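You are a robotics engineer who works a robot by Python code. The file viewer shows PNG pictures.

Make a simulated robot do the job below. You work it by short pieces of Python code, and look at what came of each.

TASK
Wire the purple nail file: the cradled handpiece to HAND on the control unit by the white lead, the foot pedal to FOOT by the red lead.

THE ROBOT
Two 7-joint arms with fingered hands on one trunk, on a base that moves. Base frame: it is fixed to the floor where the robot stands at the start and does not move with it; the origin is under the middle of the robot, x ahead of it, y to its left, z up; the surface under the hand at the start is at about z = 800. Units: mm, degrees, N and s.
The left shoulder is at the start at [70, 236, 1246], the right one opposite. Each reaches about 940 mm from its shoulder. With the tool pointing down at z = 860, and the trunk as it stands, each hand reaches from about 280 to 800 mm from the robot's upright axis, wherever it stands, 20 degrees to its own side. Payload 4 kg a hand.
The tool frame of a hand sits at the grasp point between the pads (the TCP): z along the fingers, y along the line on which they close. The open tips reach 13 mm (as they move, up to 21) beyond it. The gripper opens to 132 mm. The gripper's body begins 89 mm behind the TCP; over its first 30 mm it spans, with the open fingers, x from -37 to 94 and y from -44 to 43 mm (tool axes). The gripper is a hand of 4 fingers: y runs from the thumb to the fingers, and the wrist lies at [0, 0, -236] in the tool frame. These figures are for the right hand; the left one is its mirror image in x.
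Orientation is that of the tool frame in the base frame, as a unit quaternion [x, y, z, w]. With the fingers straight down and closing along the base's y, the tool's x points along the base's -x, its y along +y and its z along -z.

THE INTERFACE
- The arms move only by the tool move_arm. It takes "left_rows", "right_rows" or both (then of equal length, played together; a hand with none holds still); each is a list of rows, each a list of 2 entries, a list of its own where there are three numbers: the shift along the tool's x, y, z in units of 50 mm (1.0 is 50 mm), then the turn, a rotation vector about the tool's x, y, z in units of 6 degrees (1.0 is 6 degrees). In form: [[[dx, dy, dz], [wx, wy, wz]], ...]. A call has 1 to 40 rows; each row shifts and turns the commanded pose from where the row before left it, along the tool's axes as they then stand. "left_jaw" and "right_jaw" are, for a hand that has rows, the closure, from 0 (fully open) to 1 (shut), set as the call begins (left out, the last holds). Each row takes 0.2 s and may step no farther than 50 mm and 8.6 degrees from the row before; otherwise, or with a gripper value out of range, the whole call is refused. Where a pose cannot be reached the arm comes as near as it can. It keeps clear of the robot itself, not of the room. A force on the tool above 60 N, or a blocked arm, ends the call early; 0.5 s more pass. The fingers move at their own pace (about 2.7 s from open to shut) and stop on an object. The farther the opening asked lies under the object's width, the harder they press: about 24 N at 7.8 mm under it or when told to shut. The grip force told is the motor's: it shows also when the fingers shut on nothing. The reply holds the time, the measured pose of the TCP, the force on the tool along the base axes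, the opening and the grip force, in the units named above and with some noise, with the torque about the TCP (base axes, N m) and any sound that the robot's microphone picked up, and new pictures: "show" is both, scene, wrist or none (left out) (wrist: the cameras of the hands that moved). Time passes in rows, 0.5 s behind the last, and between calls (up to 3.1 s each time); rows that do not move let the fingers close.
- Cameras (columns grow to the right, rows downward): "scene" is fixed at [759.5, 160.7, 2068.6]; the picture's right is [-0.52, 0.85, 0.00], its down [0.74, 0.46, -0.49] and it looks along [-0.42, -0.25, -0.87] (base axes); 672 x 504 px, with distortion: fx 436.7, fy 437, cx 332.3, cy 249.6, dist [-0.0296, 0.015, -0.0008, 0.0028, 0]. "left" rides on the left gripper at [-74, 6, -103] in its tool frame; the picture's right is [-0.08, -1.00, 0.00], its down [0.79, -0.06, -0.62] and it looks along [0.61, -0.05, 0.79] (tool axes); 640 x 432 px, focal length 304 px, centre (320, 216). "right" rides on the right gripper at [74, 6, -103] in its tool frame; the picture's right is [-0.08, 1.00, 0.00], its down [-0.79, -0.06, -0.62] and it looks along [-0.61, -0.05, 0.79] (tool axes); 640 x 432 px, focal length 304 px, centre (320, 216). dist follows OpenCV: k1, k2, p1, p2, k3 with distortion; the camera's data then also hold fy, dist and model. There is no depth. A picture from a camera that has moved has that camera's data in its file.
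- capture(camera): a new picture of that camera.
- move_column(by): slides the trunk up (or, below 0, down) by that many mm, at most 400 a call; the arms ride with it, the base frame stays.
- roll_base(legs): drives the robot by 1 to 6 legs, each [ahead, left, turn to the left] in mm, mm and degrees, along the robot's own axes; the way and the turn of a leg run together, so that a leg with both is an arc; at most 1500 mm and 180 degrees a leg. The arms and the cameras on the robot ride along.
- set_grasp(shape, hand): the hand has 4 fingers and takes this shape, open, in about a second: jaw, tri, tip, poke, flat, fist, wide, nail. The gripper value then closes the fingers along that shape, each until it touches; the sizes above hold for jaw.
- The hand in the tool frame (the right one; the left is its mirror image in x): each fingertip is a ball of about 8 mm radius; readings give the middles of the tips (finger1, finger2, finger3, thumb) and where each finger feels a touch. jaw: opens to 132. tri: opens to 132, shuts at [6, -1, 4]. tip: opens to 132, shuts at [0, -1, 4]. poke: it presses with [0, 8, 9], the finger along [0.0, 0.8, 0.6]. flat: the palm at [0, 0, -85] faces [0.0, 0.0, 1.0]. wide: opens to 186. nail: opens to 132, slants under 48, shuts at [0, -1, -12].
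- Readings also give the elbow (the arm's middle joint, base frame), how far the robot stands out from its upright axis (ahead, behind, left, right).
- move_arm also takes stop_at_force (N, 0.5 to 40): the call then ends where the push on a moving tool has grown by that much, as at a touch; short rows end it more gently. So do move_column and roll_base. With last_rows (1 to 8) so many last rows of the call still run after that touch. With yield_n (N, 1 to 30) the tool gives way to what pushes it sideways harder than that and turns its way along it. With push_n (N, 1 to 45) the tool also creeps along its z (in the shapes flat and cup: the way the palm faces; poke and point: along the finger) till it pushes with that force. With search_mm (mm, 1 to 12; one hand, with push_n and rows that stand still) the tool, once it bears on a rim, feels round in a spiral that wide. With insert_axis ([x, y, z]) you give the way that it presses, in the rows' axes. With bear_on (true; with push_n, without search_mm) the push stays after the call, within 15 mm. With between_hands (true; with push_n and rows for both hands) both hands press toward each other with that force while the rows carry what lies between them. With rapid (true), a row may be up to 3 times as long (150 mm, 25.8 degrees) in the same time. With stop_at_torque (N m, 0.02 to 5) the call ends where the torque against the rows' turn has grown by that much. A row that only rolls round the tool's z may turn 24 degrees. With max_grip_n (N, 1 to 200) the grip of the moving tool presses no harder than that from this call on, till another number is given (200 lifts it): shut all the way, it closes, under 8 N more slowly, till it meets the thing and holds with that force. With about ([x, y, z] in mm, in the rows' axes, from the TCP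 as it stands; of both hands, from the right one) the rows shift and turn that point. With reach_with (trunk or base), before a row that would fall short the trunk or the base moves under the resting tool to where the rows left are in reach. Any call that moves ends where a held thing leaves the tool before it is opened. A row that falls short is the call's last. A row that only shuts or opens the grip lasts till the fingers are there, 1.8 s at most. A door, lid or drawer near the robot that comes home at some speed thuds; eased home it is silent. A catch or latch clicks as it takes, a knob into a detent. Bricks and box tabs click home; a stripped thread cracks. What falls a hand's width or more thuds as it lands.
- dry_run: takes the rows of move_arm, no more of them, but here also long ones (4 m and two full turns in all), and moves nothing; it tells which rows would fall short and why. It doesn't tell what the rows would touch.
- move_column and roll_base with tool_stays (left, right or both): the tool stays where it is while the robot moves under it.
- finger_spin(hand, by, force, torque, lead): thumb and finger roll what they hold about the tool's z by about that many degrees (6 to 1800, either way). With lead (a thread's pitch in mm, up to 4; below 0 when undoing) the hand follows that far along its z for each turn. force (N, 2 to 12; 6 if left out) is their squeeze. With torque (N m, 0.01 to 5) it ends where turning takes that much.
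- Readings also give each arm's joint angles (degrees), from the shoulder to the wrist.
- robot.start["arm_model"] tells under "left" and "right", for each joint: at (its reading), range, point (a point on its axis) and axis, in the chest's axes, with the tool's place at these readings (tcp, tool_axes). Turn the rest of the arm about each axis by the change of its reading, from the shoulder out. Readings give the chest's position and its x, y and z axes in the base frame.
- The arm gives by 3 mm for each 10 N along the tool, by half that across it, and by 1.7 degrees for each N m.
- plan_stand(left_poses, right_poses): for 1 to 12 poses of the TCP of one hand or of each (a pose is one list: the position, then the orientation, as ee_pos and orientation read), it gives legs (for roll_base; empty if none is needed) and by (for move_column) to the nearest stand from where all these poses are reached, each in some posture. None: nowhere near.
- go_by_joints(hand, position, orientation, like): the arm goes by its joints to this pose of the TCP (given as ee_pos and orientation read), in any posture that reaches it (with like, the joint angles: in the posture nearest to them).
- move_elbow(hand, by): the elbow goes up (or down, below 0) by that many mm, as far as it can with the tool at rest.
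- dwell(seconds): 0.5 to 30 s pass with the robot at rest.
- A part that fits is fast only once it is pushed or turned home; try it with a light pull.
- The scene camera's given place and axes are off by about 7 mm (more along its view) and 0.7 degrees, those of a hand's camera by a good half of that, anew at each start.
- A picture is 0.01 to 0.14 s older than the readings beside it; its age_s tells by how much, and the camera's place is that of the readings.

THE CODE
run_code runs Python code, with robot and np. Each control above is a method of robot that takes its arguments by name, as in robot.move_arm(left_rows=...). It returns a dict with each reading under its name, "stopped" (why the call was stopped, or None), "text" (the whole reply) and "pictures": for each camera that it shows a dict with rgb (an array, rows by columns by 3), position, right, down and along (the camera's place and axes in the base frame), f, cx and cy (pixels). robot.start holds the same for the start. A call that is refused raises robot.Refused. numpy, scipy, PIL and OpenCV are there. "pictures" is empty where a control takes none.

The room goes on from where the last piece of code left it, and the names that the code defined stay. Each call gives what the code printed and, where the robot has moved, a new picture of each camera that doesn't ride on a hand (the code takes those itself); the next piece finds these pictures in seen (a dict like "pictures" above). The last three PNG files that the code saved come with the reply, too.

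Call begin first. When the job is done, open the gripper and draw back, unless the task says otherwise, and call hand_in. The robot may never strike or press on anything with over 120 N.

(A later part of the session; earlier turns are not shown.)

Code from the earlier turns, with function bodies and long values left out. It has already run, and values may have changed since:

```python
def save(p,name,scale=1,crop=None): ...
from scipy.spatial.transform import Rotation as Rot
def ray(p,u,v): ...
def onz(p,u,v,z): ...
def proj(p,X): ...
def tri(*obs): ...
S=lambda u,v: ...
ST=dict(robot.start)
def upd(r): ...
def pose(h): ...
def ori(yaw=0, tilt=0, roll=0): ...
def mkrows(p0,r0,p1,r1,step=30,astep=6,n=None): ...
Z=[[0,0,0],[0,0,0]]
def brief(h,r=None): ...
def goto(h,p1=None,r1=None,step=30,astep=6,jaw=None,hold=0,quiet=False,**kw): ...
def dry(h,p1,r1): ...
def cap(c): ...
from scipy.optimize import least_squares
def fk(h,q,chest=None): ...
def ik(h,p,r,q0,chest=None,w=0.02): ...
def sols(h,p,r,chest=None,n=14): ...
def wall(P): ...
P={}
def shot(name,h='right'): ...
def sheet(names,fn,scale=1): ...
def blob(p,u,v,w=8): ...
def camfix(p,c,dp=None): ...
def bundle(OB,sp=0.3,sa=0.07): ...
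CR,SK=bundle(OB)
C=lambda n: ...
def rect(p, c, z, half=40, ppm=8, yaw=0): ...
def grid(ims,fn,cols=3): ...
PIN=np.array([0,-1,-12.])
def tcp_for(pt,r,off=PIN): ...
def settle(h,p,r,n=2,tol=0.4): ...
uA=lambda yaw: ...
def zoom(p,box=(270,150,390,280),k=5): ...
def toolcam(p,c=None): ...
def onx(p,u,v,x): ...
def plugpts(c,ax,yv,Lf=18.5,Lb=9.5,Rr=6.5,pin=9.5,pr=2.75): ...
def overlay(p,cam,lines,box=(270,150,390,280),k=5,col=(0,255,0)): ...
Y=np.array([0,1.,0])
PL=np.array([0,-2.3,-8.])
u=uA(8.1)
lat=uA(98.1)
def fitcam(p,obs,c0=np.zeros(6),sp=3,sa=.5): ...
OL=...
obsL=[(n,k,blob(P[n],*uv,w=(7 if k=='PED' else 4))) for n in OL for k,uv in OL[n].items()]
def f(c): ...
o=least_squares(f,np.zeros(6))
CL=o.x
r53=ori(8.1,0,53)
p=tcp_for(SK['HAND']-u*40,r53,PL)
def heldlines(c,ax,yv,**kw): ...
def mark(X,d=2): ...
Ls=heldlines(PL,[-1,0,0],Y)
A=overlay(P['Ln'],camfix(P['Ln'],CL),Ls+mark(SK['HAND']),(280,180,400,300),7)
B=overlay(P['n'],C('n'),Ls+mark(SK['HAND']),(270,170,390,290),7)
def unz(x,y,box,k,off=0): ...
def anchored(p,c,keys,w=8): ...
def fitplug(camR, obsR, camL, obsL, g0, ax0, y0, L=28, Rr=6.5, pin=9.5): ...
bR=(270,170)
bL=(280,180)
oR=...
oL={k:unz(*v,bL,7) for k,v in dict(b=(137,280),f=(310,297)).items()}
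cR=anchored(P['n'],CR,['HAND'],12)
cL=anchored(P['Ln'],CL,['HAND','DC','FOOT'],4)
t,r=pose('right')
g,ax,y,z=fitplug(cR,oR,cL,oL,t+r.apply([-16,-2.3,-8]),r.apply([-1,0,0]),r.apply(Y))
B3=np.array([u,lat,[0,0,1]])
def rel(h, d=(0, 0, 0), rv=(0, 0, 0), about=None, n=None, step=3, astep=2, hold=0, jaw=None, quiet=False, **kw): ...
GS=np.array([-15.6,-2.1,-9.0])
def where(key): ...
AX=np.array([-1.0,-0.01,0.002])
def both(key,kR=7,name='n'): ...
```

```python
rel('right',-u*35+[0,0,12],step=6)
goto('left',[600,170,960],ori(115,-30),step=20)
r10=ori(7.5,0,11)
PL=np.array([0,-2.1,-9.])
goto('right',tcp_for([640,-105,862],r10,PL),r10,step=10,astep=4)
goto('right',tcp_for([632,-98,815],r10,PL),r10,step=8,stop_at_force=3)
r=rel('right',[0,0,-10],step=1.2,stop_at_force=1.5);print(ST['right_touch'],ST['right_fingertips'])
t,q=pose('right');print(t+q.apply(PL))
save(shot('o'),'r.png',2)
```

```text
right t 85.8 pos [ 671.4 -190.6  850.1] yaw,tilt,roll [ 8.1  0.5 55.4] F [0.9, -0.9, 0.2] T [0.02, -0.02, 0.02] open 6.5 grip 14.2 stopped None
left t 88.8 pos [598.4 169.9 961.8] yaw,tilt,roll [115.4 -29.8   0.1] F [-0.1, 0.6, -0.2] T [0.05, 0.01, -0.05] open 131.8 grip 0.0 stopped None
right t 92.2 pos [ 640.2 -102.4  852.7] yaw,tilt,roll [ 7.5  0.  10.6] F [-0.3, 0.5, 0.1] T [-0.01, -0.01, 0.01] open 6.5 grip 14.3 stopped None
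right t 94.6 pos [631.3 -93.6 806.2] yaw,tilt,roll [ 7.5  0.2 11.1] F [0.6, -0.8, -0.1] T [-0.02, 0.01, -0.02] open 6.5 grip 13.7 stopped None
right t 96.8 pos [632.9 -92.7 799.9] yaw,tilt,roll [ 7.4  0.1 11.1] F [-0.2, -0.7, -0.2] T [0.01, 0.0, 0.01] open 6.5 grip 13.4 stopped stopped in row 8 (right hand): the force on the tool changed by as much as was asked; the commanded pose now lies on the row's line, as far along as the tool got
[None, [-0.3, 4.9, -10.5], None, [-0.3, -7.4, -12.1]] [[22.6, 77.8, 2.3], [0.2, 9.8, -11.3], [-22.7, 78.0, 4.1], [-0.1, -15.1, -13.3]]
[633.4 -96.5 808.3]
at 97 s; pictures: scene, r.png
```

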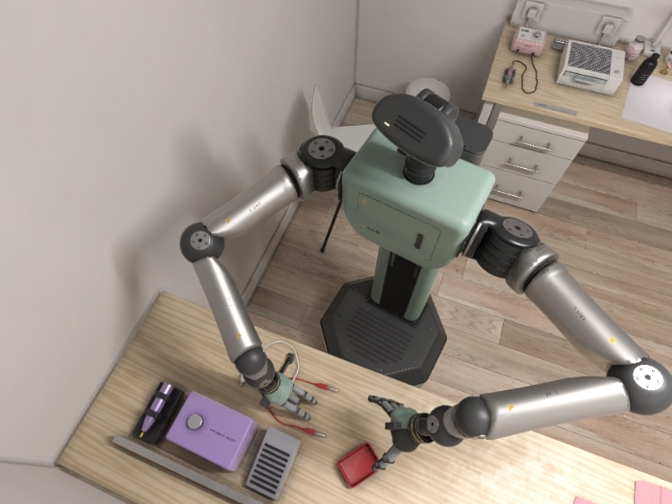

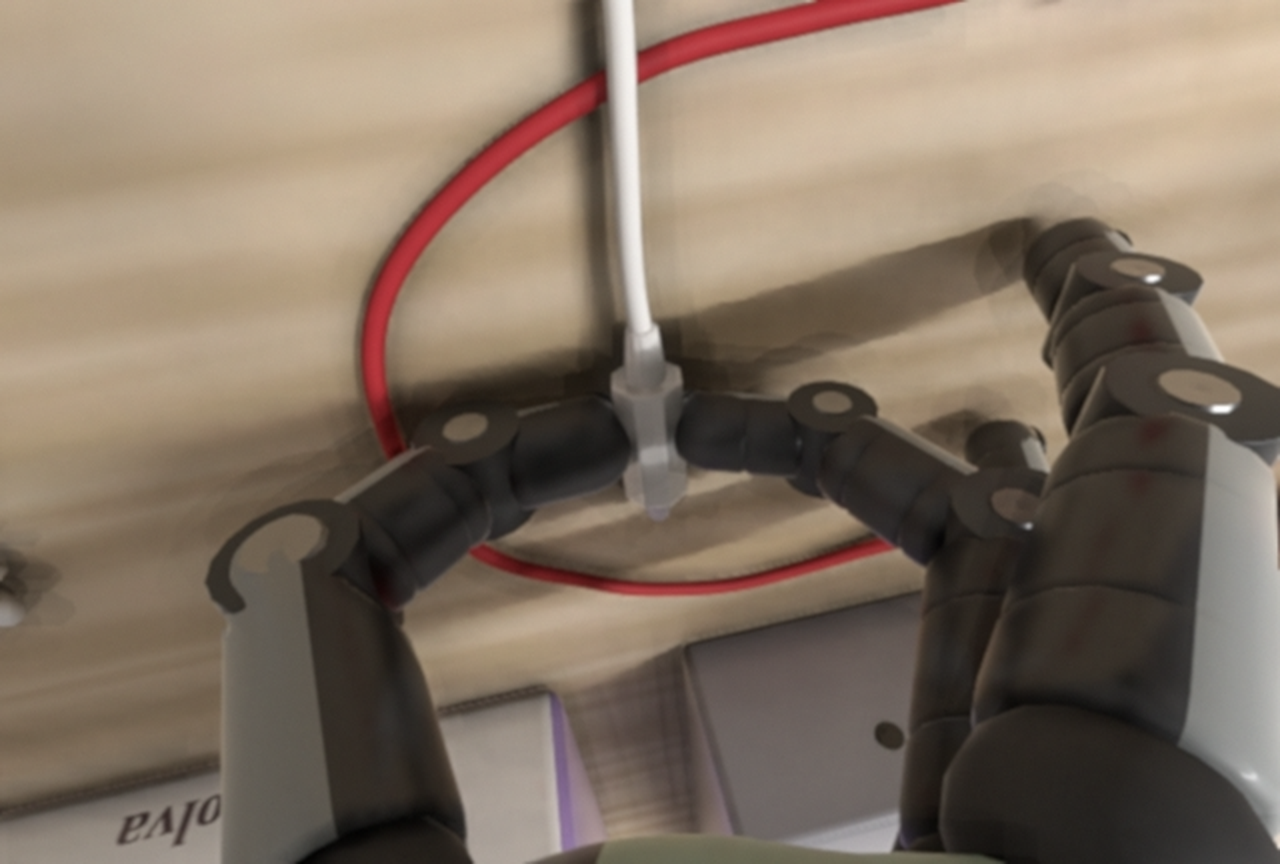

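```python
rel('right',[0,0,0.8],n=4,jaw=0.85)
rel('right',[0,0,25],step=5,jaw=0.8)
rT=ori(7.5,15,0); rT=Rot.from_rotvec(np.radians(5)*uA(7.5))*rT
goto('right',tcp_for([627,-97.5,840],rT),rT,step=8,astep=4,hold=2);print(ST['right_fingertips'])
shot('p');save(P['p'],'r.png',2);grid([rect(C('p'),(627,-97.5),807.2,30,9,7.5)],'A.png',1)
```

```text
right t 98.9 pos [632.5 -94.9 801.1] yaw,tilt,roll [ 7.4  0.1 11. ] F [-0.1, -1.1, 3.6] T [-0.09, -0.01, 0.04] open 22.5 grip 0.0 stopped None
right t 100.3 pos [632.4 -93.  826.3] yaw,tilt,roll [ 7.4  0.1 11.1] F [0.6, -0.3, -1.1] T [0.03, -0.03, 0.0] open 27.3 grip 0.0 stopped None
right t 101.9 pos [629.6 -96.  829.1] yaw,tilt,roll [ 6.2 14.7  5.4] F [-1.2, -0.3, 0.8] T [-0.01, -0.01, 0.0] open 27.3 grip 0.0 stopped None
[[23.0, 101.0, -11.1], [-0.5, 21.2, -11.4], [-23.0, 101.8, -11.6], [0.2, -22.8, -12.6]]
at 102 s; pictures: scene, r.png, A.png
```

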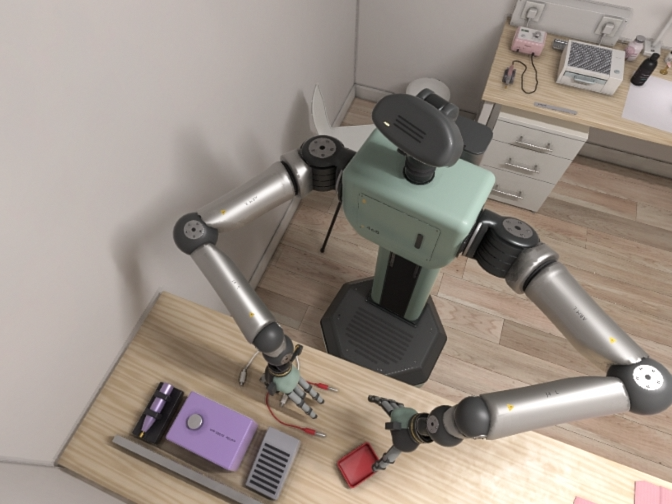

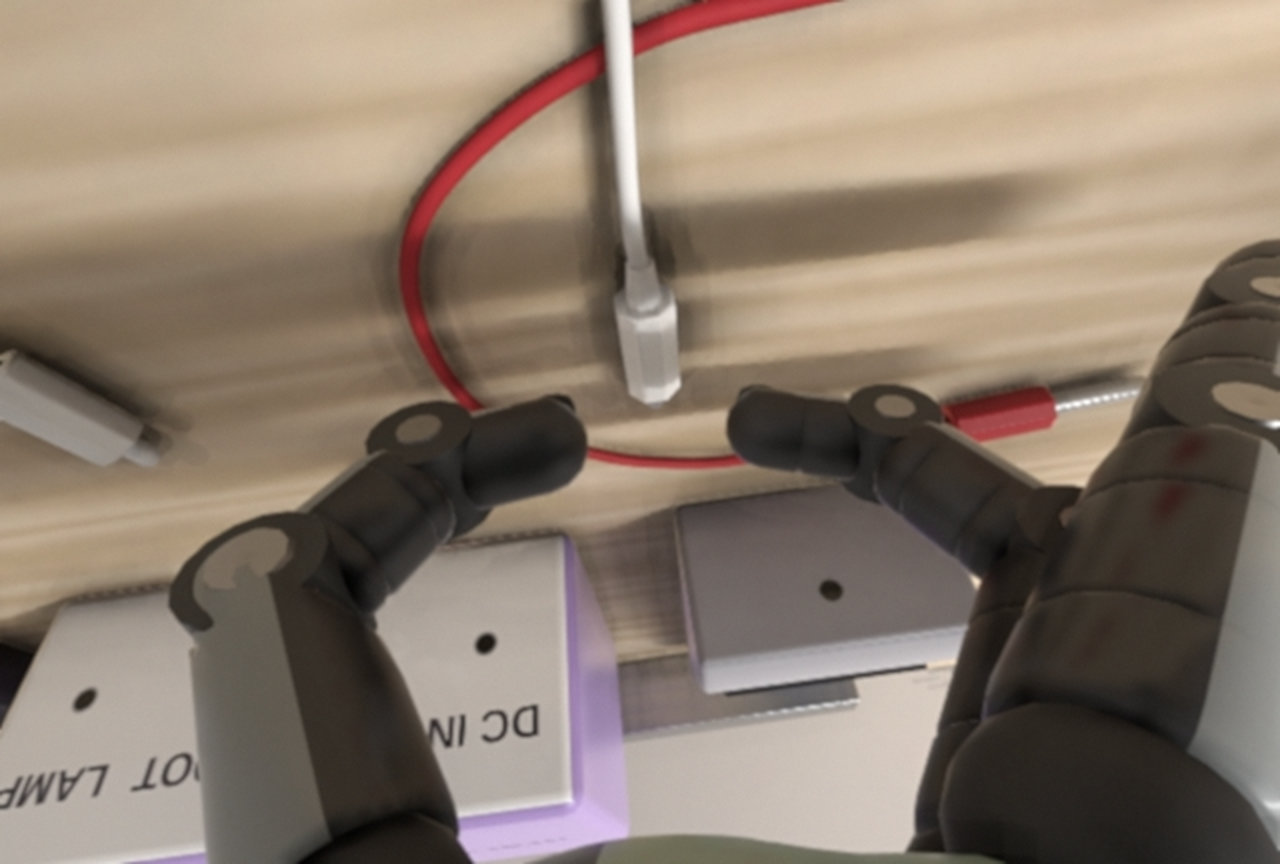

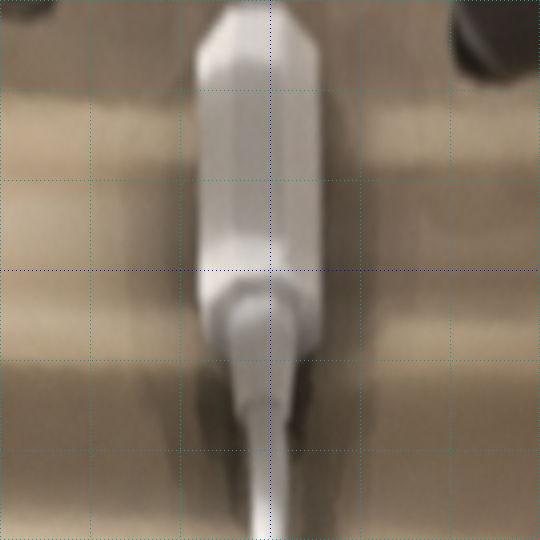

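```python
def fine(h,p,r,tol=0.7,n=3):
    for i in range(n):
        p0,r0=pose(h)
        if np.linalg.norm(p0-p)<tol: break
        e=p-p0
        rel(h,e*(0.75 if np.linalg.norm(e)<3 else 1),hold=1,quiet=True)
    brief(h);print('err',p-pose(h)[0])
gB=np.array([627,-97.5,0])+uA(7.5)*0.5+uA(97.5)*1.1
p=tcp_for(gB+[0,0,816],rT)
goto('right',p,rT,step=6,hold=1,stop_at_force=3);fine('right',p,rT)
r=rel('right',[0,0,-10],step=1.2,stop_at_force=2);print(ST.get('right_touch'))
r=upd(robot.move_arm(right_rows=[Z]*3,push_n=3));brief('right');print(r.get('right_touch'))
t,q=pose('right');print('pinch',t+q.apply(PIN),gB)
shot('q');save(P['q'],'r.png',2);grid([rect(C('q'),gB,807.2,30,9,7.5)],'A.png',1)
```

```text
right t 103.3 pos [630.2 -94.3 801.5] yaw,tilt,roll [ 6.2 15.1  5. ] F [0.2, 0.1, 0.0] T [-0.01, 0.04, -0.01] open 27.3 grip 0.0 stopped None
right t 105.3 pos [629.6 -93.8 804. ] yaw,tilt,roll [ 6.2 15.1  5.1] F [0.7, 1.3, -1.5] T [-0.01, 0.0, -0.03] open 27.3 grip 0.0 stopped None
err [ 0.6 -0.1  0.5]
right t 107.2 pos [630.2 -91.8 800.5] yaw,tilt,roll [ 6.2 15.1  5. ] F [-0.5, -0.1, 1.6] T [-0.03, 0.0, -0.03] open 26.2 grip 0.0 stopped stopped in row 7 (right hand): the force on the tool changed by as much as was asked; the commanded pose now lies on the row's line, as far along as the tool got
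[None, None, None, [6.5, -24.9, -3.9]]
right t 108.0 pos [630.4 -91.8 800.4] yaw,tilt,roll [ 6.2 15.1  5. ] F [-0.6, 0.0, 2.0] T [-0.05, 0.02, 0.0] open 26.2 grip 0.1 stopped None
[None, None, None, [6.4, -25.0, -4.2]]
pinch [627.5 -94.2 811.9] [627.4 -96.3   0. ]
at 108 s; pictures: scene, r.png, A.png
```

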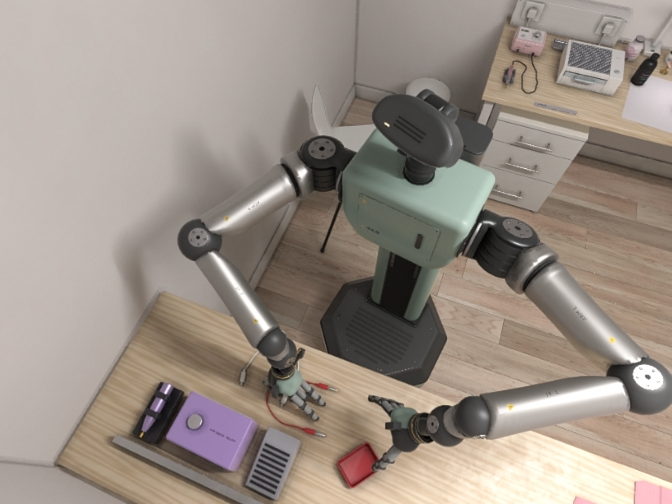

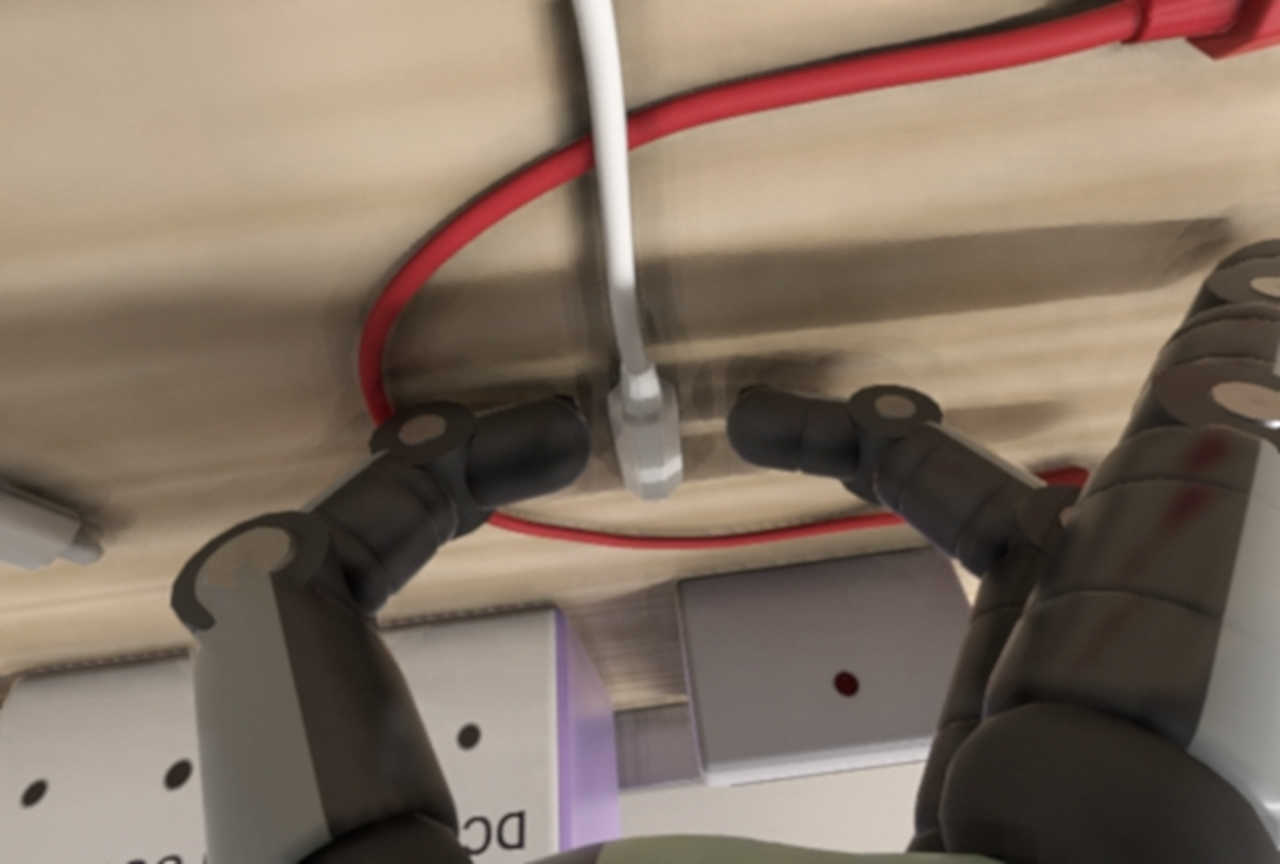

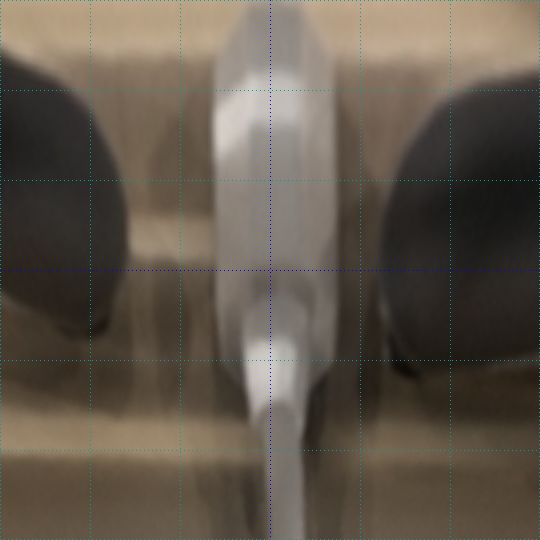

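```python
rel('right',-lat*1.2+[0,0,0.3],-1.7*u,about=PIN,n=2)
r=upd(robot.move_arm(right_rows=[Z]*5,push_n=3));brief('right');print(r.get('right_touch'))
t,q=pose('right');print('pinch',t+q.apply(PIN),gB)
r=upd(robot.move_arm(right_rows=[Z]*6,right_jaw=0.955,push_n=3,max_grip_n=5));brief('right');print(ST['right_fingertips'],r.get('right_touch'))
shot('q2');save(P['q2'],'r.png',4,(200,100,480,320))
```

```text
right t 108.8 pos [629.  -95.2 799.4] yaw,tilt,roll [ 6.7 15.4  3.3] F [-0.1, 0.0, -0.5] T [-0.01, 0.01, -0.04] open 26.3 grip 0.0 stopped None
right t 110.0 pos [629.3 -95.1 799. ] yaw,tilt,roll [ 6.7 15.5  3.3] F [0.4, -0.7, 2.5] T [-0.08, 0.05, 0.02] open 26.5 grip 0.1 stopped None
[None, None, None, [5.9, -21.3, -4.2]]
pinch [626.3 -97.1 810.5] [627.4 -96.3   0. ]
right t 112.7 pos [630.5 -93.1 799.2] yaw,tilt,roll [ 6.5 14.9  3.7] F [0.5, 0.8, 3.0] T [0.25, 0.14, 0.02] open 9.0 grip 5.1 stopped None
[[23.6, 97.7, -7.8], [0.3, 11.3, -10.5], [-23.5, 88.1, -0.7], [0.5, -14.9, -12.7]] [[25.2, 97.0, -1.9], [-0.2, 5.2, -11.9], None, [0.7, -8.1, -12.3]]
at 113 s; pictures: scene, r.png
```

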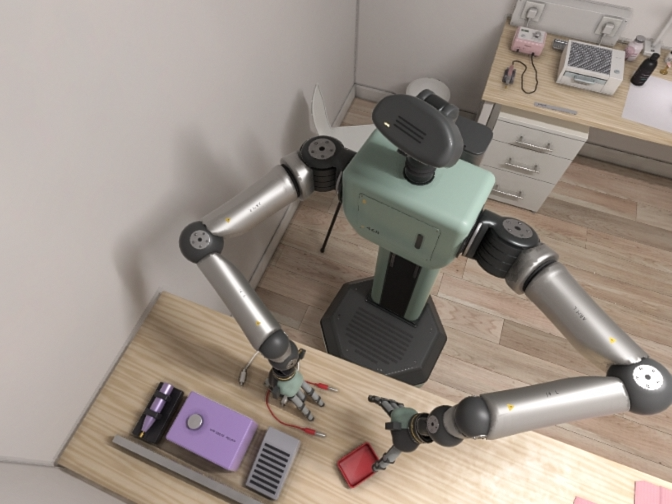

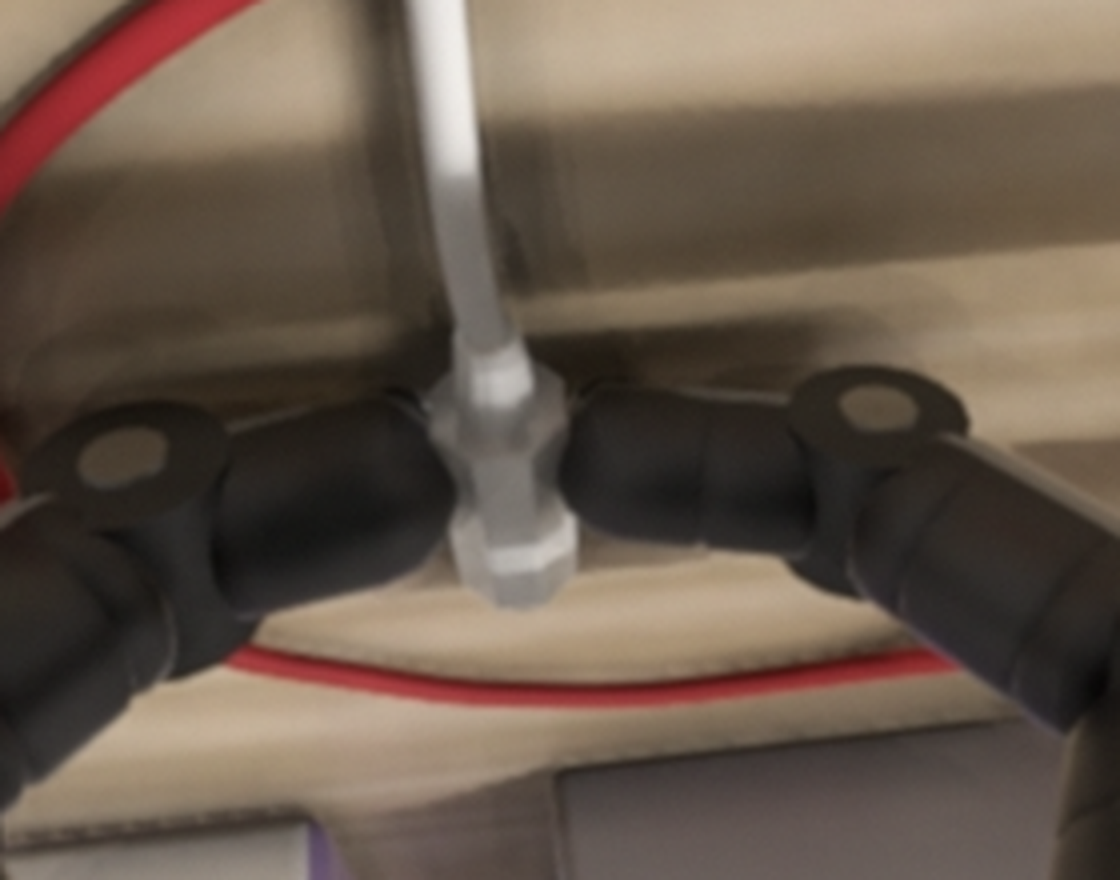

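```python
rel('right',[0,0,30],step=6,hold=1);ims=[zoom(shot('r0'))]
for j,g in ((1.0,9),(1.0,15)):
    r=upd(robot.move_arm(right_rows=[Z]*4,right_jaw=j,max_grip_n=g));brief('right');print(ST['right_fingertips'],r.get('right_touch'))
    ims.append(zoom(shot('r%d'%g)))
grid(ims,'A.png',3)
```

```text
right t 114.3 pos [630.6 -92.1 829.1] yaw,tilt,roll [ 6.6 15.2  3.2] F [0.8, 0.0, -1.4] T [0.01, 0.01, 0.01] open 8.7 grip 2.4 stopped None
right t 115.3 pos [630.6 -91.9 829.2] yaw,tilt,roll [ 6.6 15.   3.2] F [0.0, -0.2, 0.3] T [0.01, -0.01, 0.01] open 7.8 grip 3.5 stopped None
[[23.2, 92.4, -3.5], [0.0, 10.9, -10.3], [-23.4, 86.8, -0.4], [0.6, -14.6, -12.7]] [None, [-0.1, 4.7, -10.9], None, [0.6, -8.1, -12.0]]
right t 116.2 pos [630.5 -91.9 829.2] yaw,tilt,roll [ 6.6 15.   3.3] F [-0.4, 0.4, 0.5] T [0.0, -0.01, 0.02] open 7.3 grip 6.6 stopped None
[[23.1, 87.1, 0.5], [0.1, 11.2, -10.9], [-23.2, 79.0, 2.9], [0.6, -14.6, -12.7]] [None, [0.6, 4.6, -10.3], None, [1.6, -8.4, -10.9]]
at 116 s; pictures: scene, A.png
```

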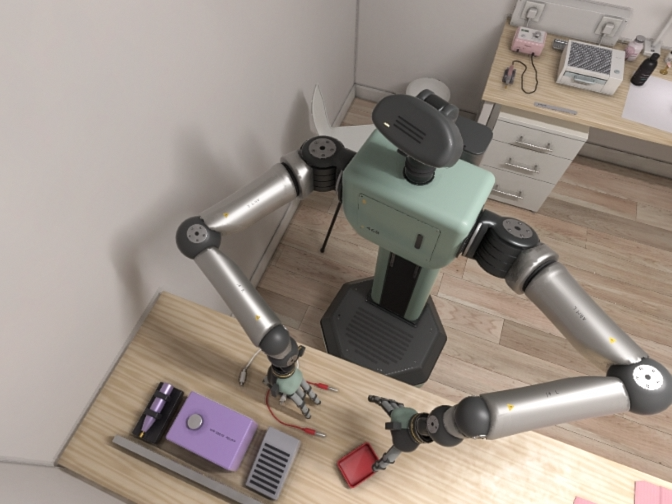

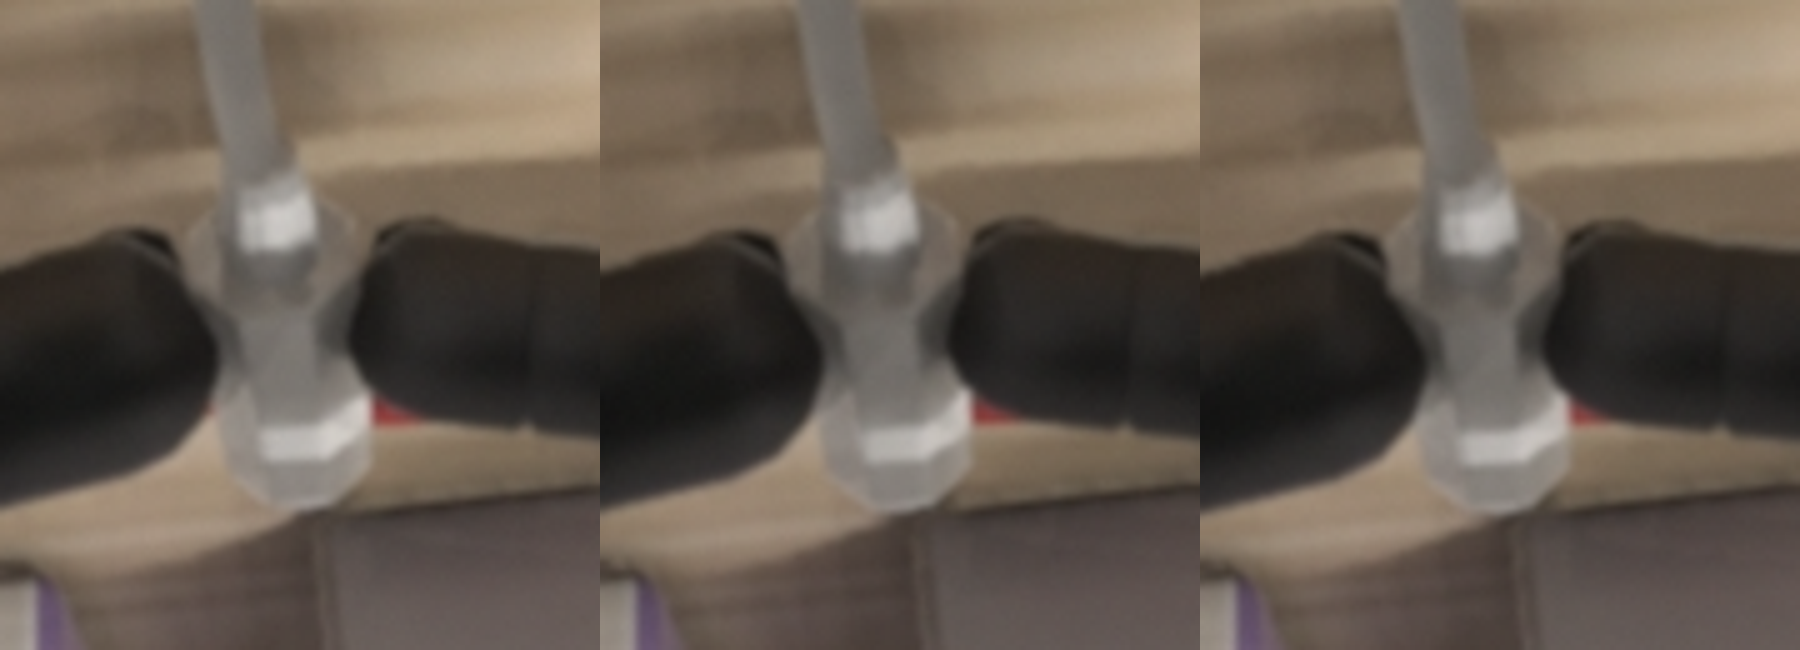

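```python
ims=[]
for j,g in ((1.0,15),(1.0,15),(1.0,20)):
    r=upd(robot.move_arm(right_rows=[Z]*5,right_jaw=j,max_grip_n=g));brief('right');print(ST['right_fingertips'],r.get('right_touch'),r['text'].split('\n')[-1])
    ims.append(zoom(shot('r%d'%g)))
grid(ims,'A.png',3)
```

```text
right t 117.3 pos [630.6 -91.9 829.2] yaw,tilt,roll [ 6.6 15.   3.3] F [-0.2, -0.3, -0.5] T [-0.02, -0.01, 0.0] open 7.2 grip 7.0 stopped None
[[23.1, 87.1, 0.5], [0.1, 11.2, -10.9], [-23.2, 79.0, 2.9], [0.6, -14.6, -12.7]] [None, [-0.3, 5.1, -10.8], None, [1.3, -8.9, -11.2]] chest axes: [[1.0, 0.0088, -0.0036], [-0.0088, 1.0, -0.0008], [0.0036, 0.0008, 1.0]]
right t 118.4 pos [630.6 -91.9 829.2] yaw,tilt,roll [ 6.6 15.   3.3] F [-0.4, 0.2, 0.3] T [0.0, 0.01, 0.0] open 7.2 grip 7.3 stopped None
[[23.1, 87.1, 0.5], [0.1, 11.2, -10.9], [-23.2, 79.0, 2.9], [0.6, -14.6, -12.7]] [None, [0.3, 4.8, -11.2], None, [0.4, -7.7, -10.4]] chest axes: [[1.0, 0.0088, -0.0036], [-0.0088, 1.0, -0.0008], [0.0036, 0.0008, 1.0]]
right t 119.5 pos [630.6 -91.9 829.2] yaw,tilt,roll [ 6.6 15.   3.3] F [-0.1, 0.6, -0.2] T [0.04, 0.02, -0.01] open 7.3 grip 8.5 stopped None
[[23.8, 84.6, 1.7], [0.1, 11.2, -10.9], [-23.1, 77.5, 3.5], [0.6, -14.6, -12.7]] [None, [0.4, 4.8, -11.5], None, [-0.1, -8.9, -10.3]] chest axes: [[1.0, 0.0088, -0.0036], [-0.0088, 1.0, -0.0008], [0.0036, 0.0008, 1.0]]
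at 120 s; pictures: scene, A.png
```

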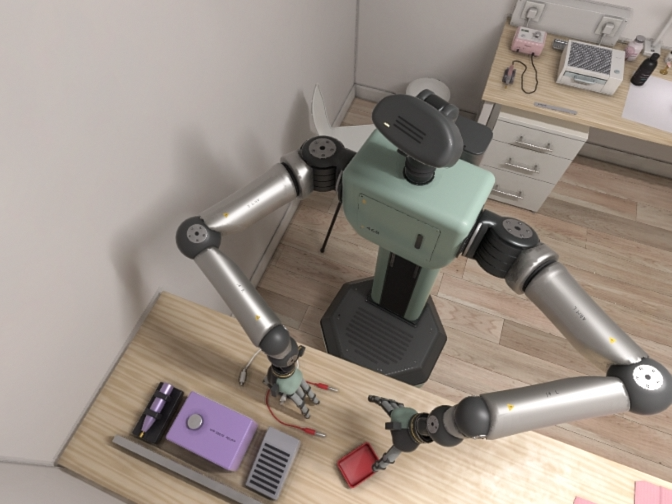

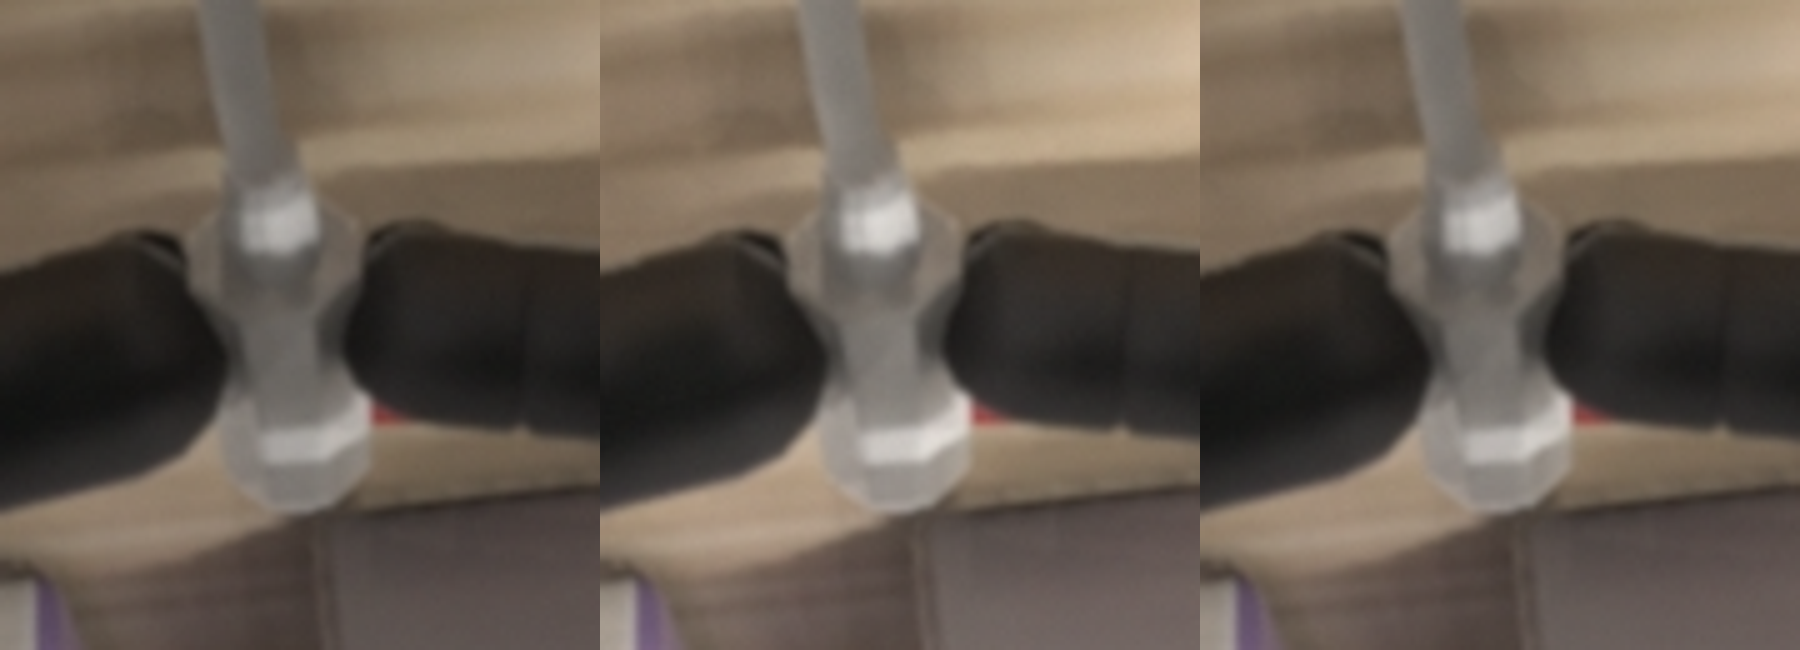

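```python
r=upd(robot.move_arm(right_rows=[Z]*4,right_jaw=1.0,max_grip_n=30));brief('right')
def oriP(yaw,tilt,roll): return Rot.from_rotvec(np.radians(roll)*uA(yaw))*ori(yaw,tilt,0)
AX=np.array([-np.cos(np.radians(15)),0,np.sin(np.radians(15))])
GS=np.array([0.8,-1.8,-8.5])+AX*21
rI=oriP(8.1,15,54)
print(dry('right',tcp_for(SK['HAND'],rI,GS),rI))
rel('right',[0,0,30],step=8)
goto('right',tcp_for(SK['HAND']-u*55+[0,0,20],rI,GS),rI,step=10,astep=4);print(ST['right_joint angles'],ST['right_elbow'])
goto('right',tcp_for(SK['HAND']-u*24,rI,GS),rI,step=6,hold=1,stop_at_force=3);where('HAND')
goto('left',[620,-20,908],ori(115,-30),step=20,hold=2)
both('HAND')
```

```text
right t 120.4 pos [630.6 -91.9 829.2] yaw,tilt,roll [ 6.6 15.   3.3] F [0.2, -1.1, -0.3] T [0.01, -0.01, -0.04] open 7.0 grip 10.9 stopped None
every row is in reach
right fingertips at the last pose, as now bent (base frame): [[689.0, -135.0, 898.0], [716.0, -190.0, 850.0], [735.0, -140.0, 899.0], [718.0, -206.0, 831.0]]
right t 121.6 pos [630.4 -91.2 859. ] yaw,tilt,roll [ 6.6 15.   3.3] F [0.5, 0.0, -0.3] T [-0.01, -0.02, -0.03] open 7.0 grip 10.6 stopped None
right t 124.8 pos [ 662.4 -195.1  856.1] yaw,tilt,roll [-4.4  8.9 55.1] F [0.2, -0.3, -0.7] T [-0.02, 0.01, 0.03] open 6.9 grip 10.6 stopped None
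[74.2, 58.8, -104.2, 87.9, -22.6, 34.2, 38.8] [361.9, -524.2, 1185.4]
right t 126.8 pos [ 697.1 -189.3  835.3] yaw,tilt,roll [-3.7  8.6 55.1] F [0.5, -0.1, -0.2] T [-0.02, 0.01, -0.01] open 6.9 grip 10.8 stopped None
shoulder rel HAND [-22.6  -0.6  -1.5] axis [1.0, 0.008, -0.003]
left t 130.0 pos [621.  -20.3 907.5] yaw,tilt,roll [115.  -30.1   0. ] F [-0.8, -0.8, 0.1] T [0.01, -0.01, 0.0] open 131.8 grip 0.0 stopped None
boxL (np.int64(270), np.int64(172), np.int64(390), np.int64(292))
at 130 s; pictures: scene, B.png
```

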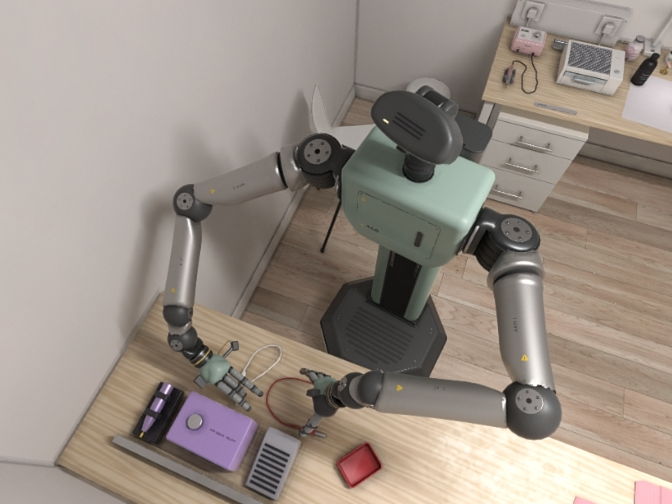

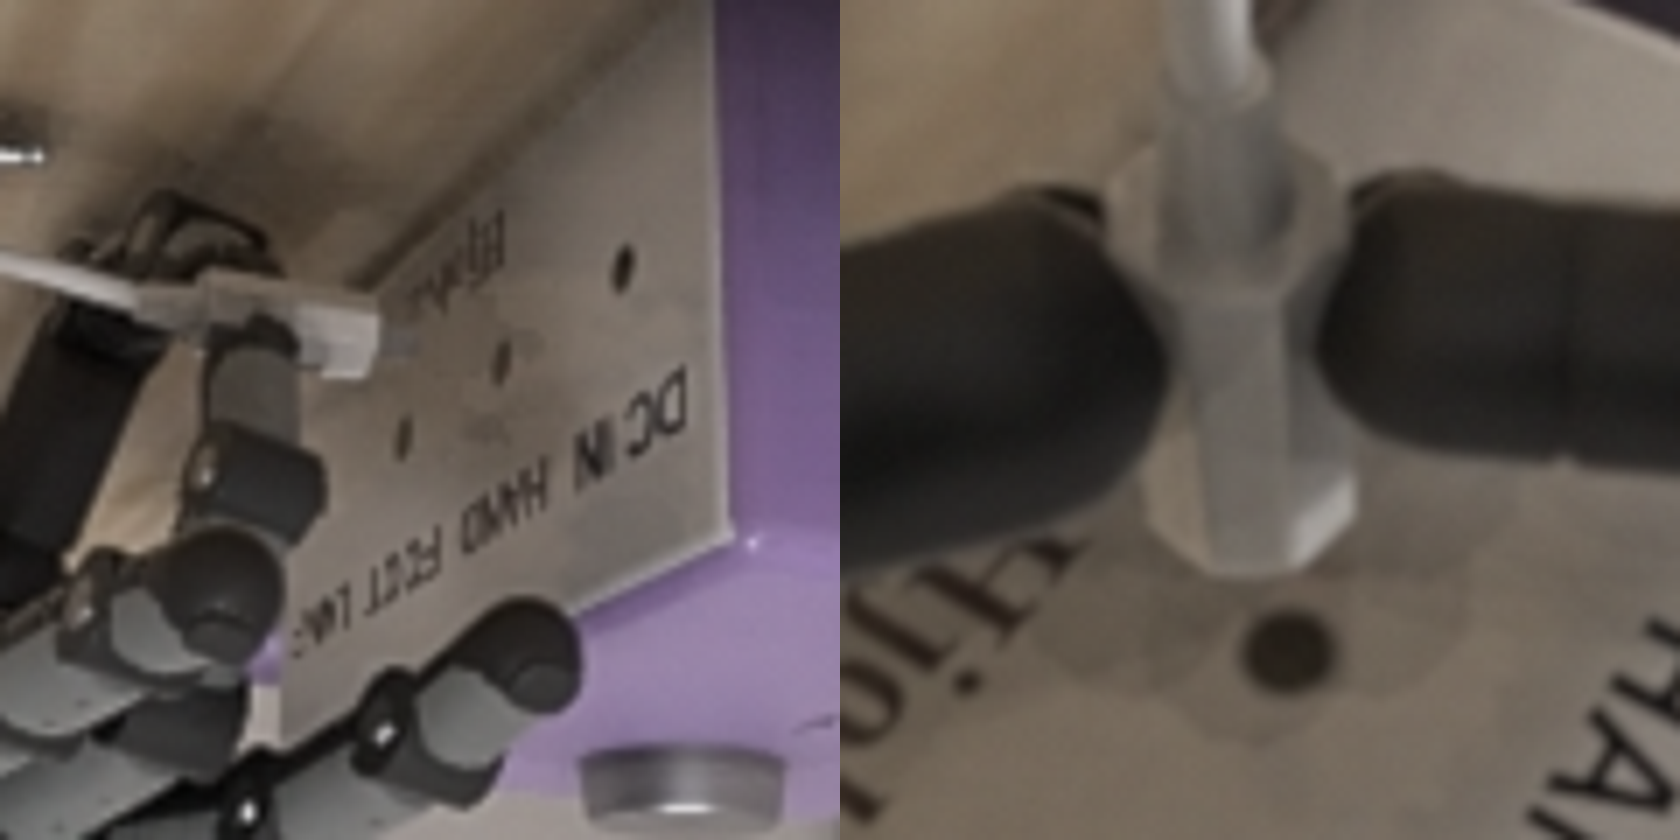

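```python
bR=(270,170);bL=(270,172)
oR={k:unz(*v,bR,7,840) for k,v in dict(b0=(1347,230),b1=(1282,288),b2=(1178,292),b3=(1108,243),b4=(1108,180),b7=(1345,172),f0=(1355,520),f1=(1295,568),f2=(1210,572),f3=(1148,527)).items()}
oL={k:unz(*v,bL,7) for k,v in dict(b=(201,311),f=(374,338)).items()}
cR=anchored(P['n'],CR,['HAND'],12);cL=anchored(P['Ln'],CL,['HAND','DC','FOOT'],4)
t,r=pose('right')
g,ax,y,z=fitplug(cR,oR,cL,oL,t+r.apply(GS),r.apply(AX),r.apply(Y))
print('shoulder rel socket',B3@(g-SK['HAND']),'axis',np.round(B3@ax,3).tolist(),'tool',r.inv().apply(g-t),np.round(r.inv().apply(ax),3).tolist(),GS)
GS=r.inv().apply(g-t);AX=r.inv().apply(ax)
Ls=plugpts(g,ax,y,Lf=0,Lb=28,Rr=6.4)+mark(SK['HAND'])
grid([overlay(P['Ln'],cL,Ls,(270,172,390,292),7),overlay(P['n'],cR,Ls,(270,170,390,290),7)],'A.png',2)
```

```text
anchor res [0.02, -0.1] [0.19, -1.05, 0.15, 0.09, 0.01, -0.01]
anchor res [-0.01, 0.02, -0.03, -0.14, -0.02, 0.01] [-0.32, -0.59, 0.01, 0.09, -0.06, -0.01]
fit [0.34, -0.16, -1.3, 0.84, 0.04, -1.56, 27.89, 6.38] sd [0.33, 0.25, 0.18, 0.74, 0.46, 0.56, 0.42, 0.07] rms 1.01
shoulder rel socket [-22.7  -1.2  -1. ] axis [1.0, -0.022, -0.001] tool [-19.6  -3.   -2.4] [-0.971, -0.015, 0.237] [-19.5  -1.8  -3.1]
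at 130 s; pictures: A.png
```

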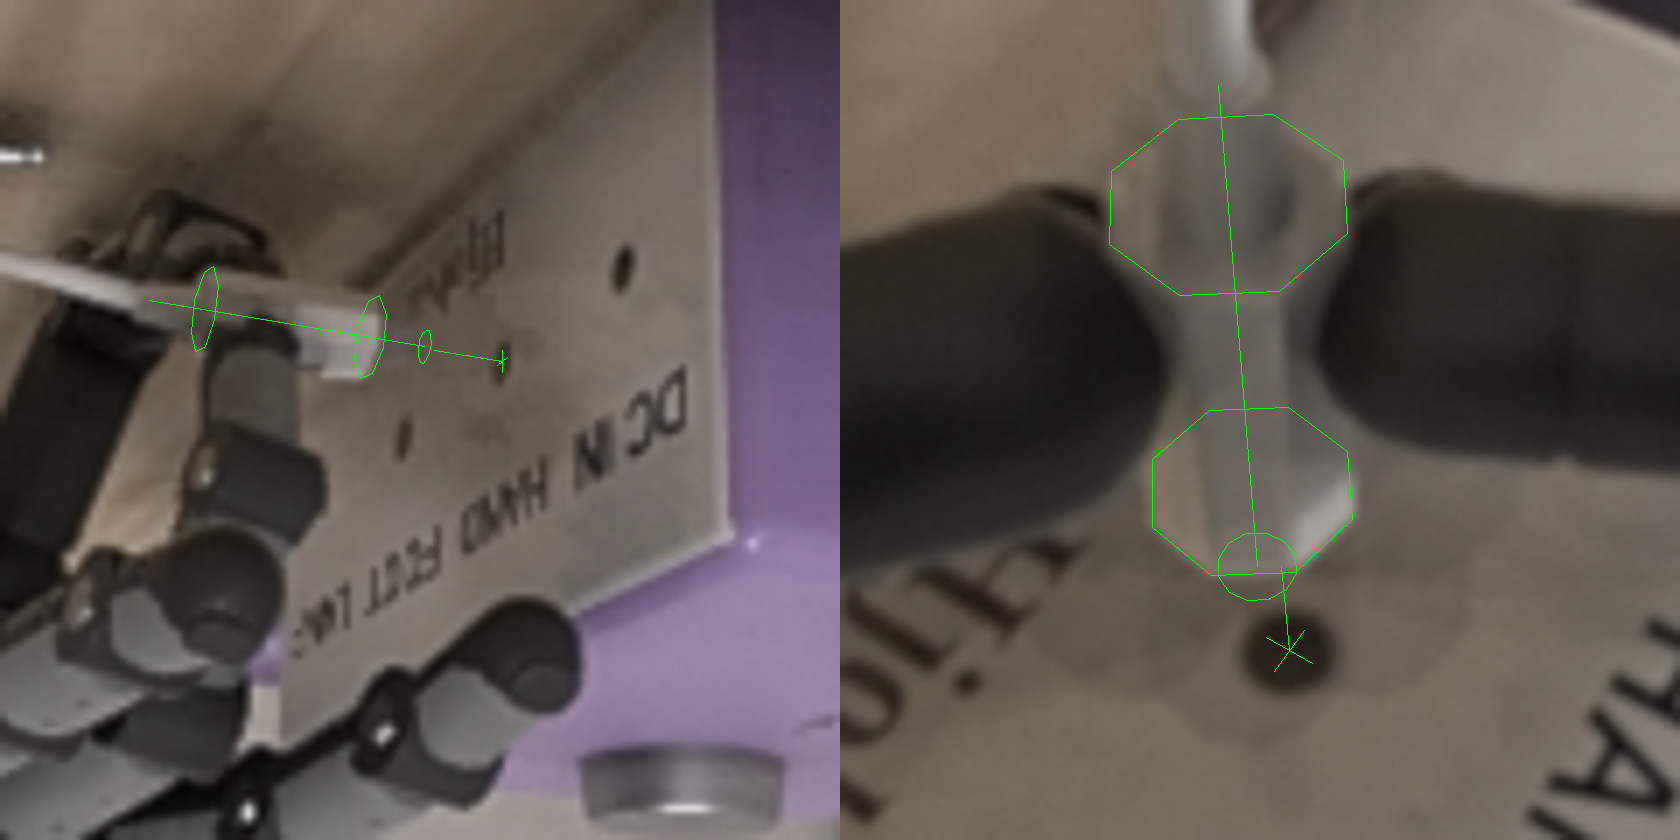

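```python
def camM(c): return np.array([c['right'],c['down'],c['along']])
HELD={}
def sethold(c,g,ax): HELD['g']=camM(c)@(g-c['position']);HELD['ax']=camM(c)@ax
def look(key,anchor=True,w=12):
    p=shot('n');c=anchored(p,CR,[key],w) if anchor else camfix(p,CR)
    g=c['position']+camM(c).T@HELD['g'];ax=camM(c).T@HELD['ax']
    e=B3@(g-SK[key]);print('by camera: shoulder',e,'axis',np.round(B3@ax,3).tolist());return e,B3@ax
sethold(cR,g,ax)
rel('right',u*6+lat*1.2+[0,0,1.0],[0,0,1.2],about=GS,hold=2,stop_at_force=3);where('HAND')
e,a=look('HAND');look('HAND',False)
both('HAND')
```

```text
right t 131.6 pos [ 703.6 -185.9  836.8] yaw,tilt,roll [-2.6  8.8 54.8] F [0.3, -0.1, -0.9] T [-0.02, 0.01, -0.03] open 6.7 grip 10.5 stopped None
shoulder rel HAND [-15.2   2.   -1.2] axis [1.0, -0.002, 0.002]
anchor res [-0.0, 0.04] [-0.02, 0.48, -0.07, -0.04, -0.0, 0.0]
by camera: shoulder [-15.9   1.3   0. ] axis [1.0, -0.006, 0.003]
by camera: shoulder [-16.2   1.7  -0.2] axis [1.0, -0.006, 0.003]
boxL (np.int64(269), np.int64(172), np.int64(389), np.int64(292))
at 132 s; pictures: scene, B.png
```

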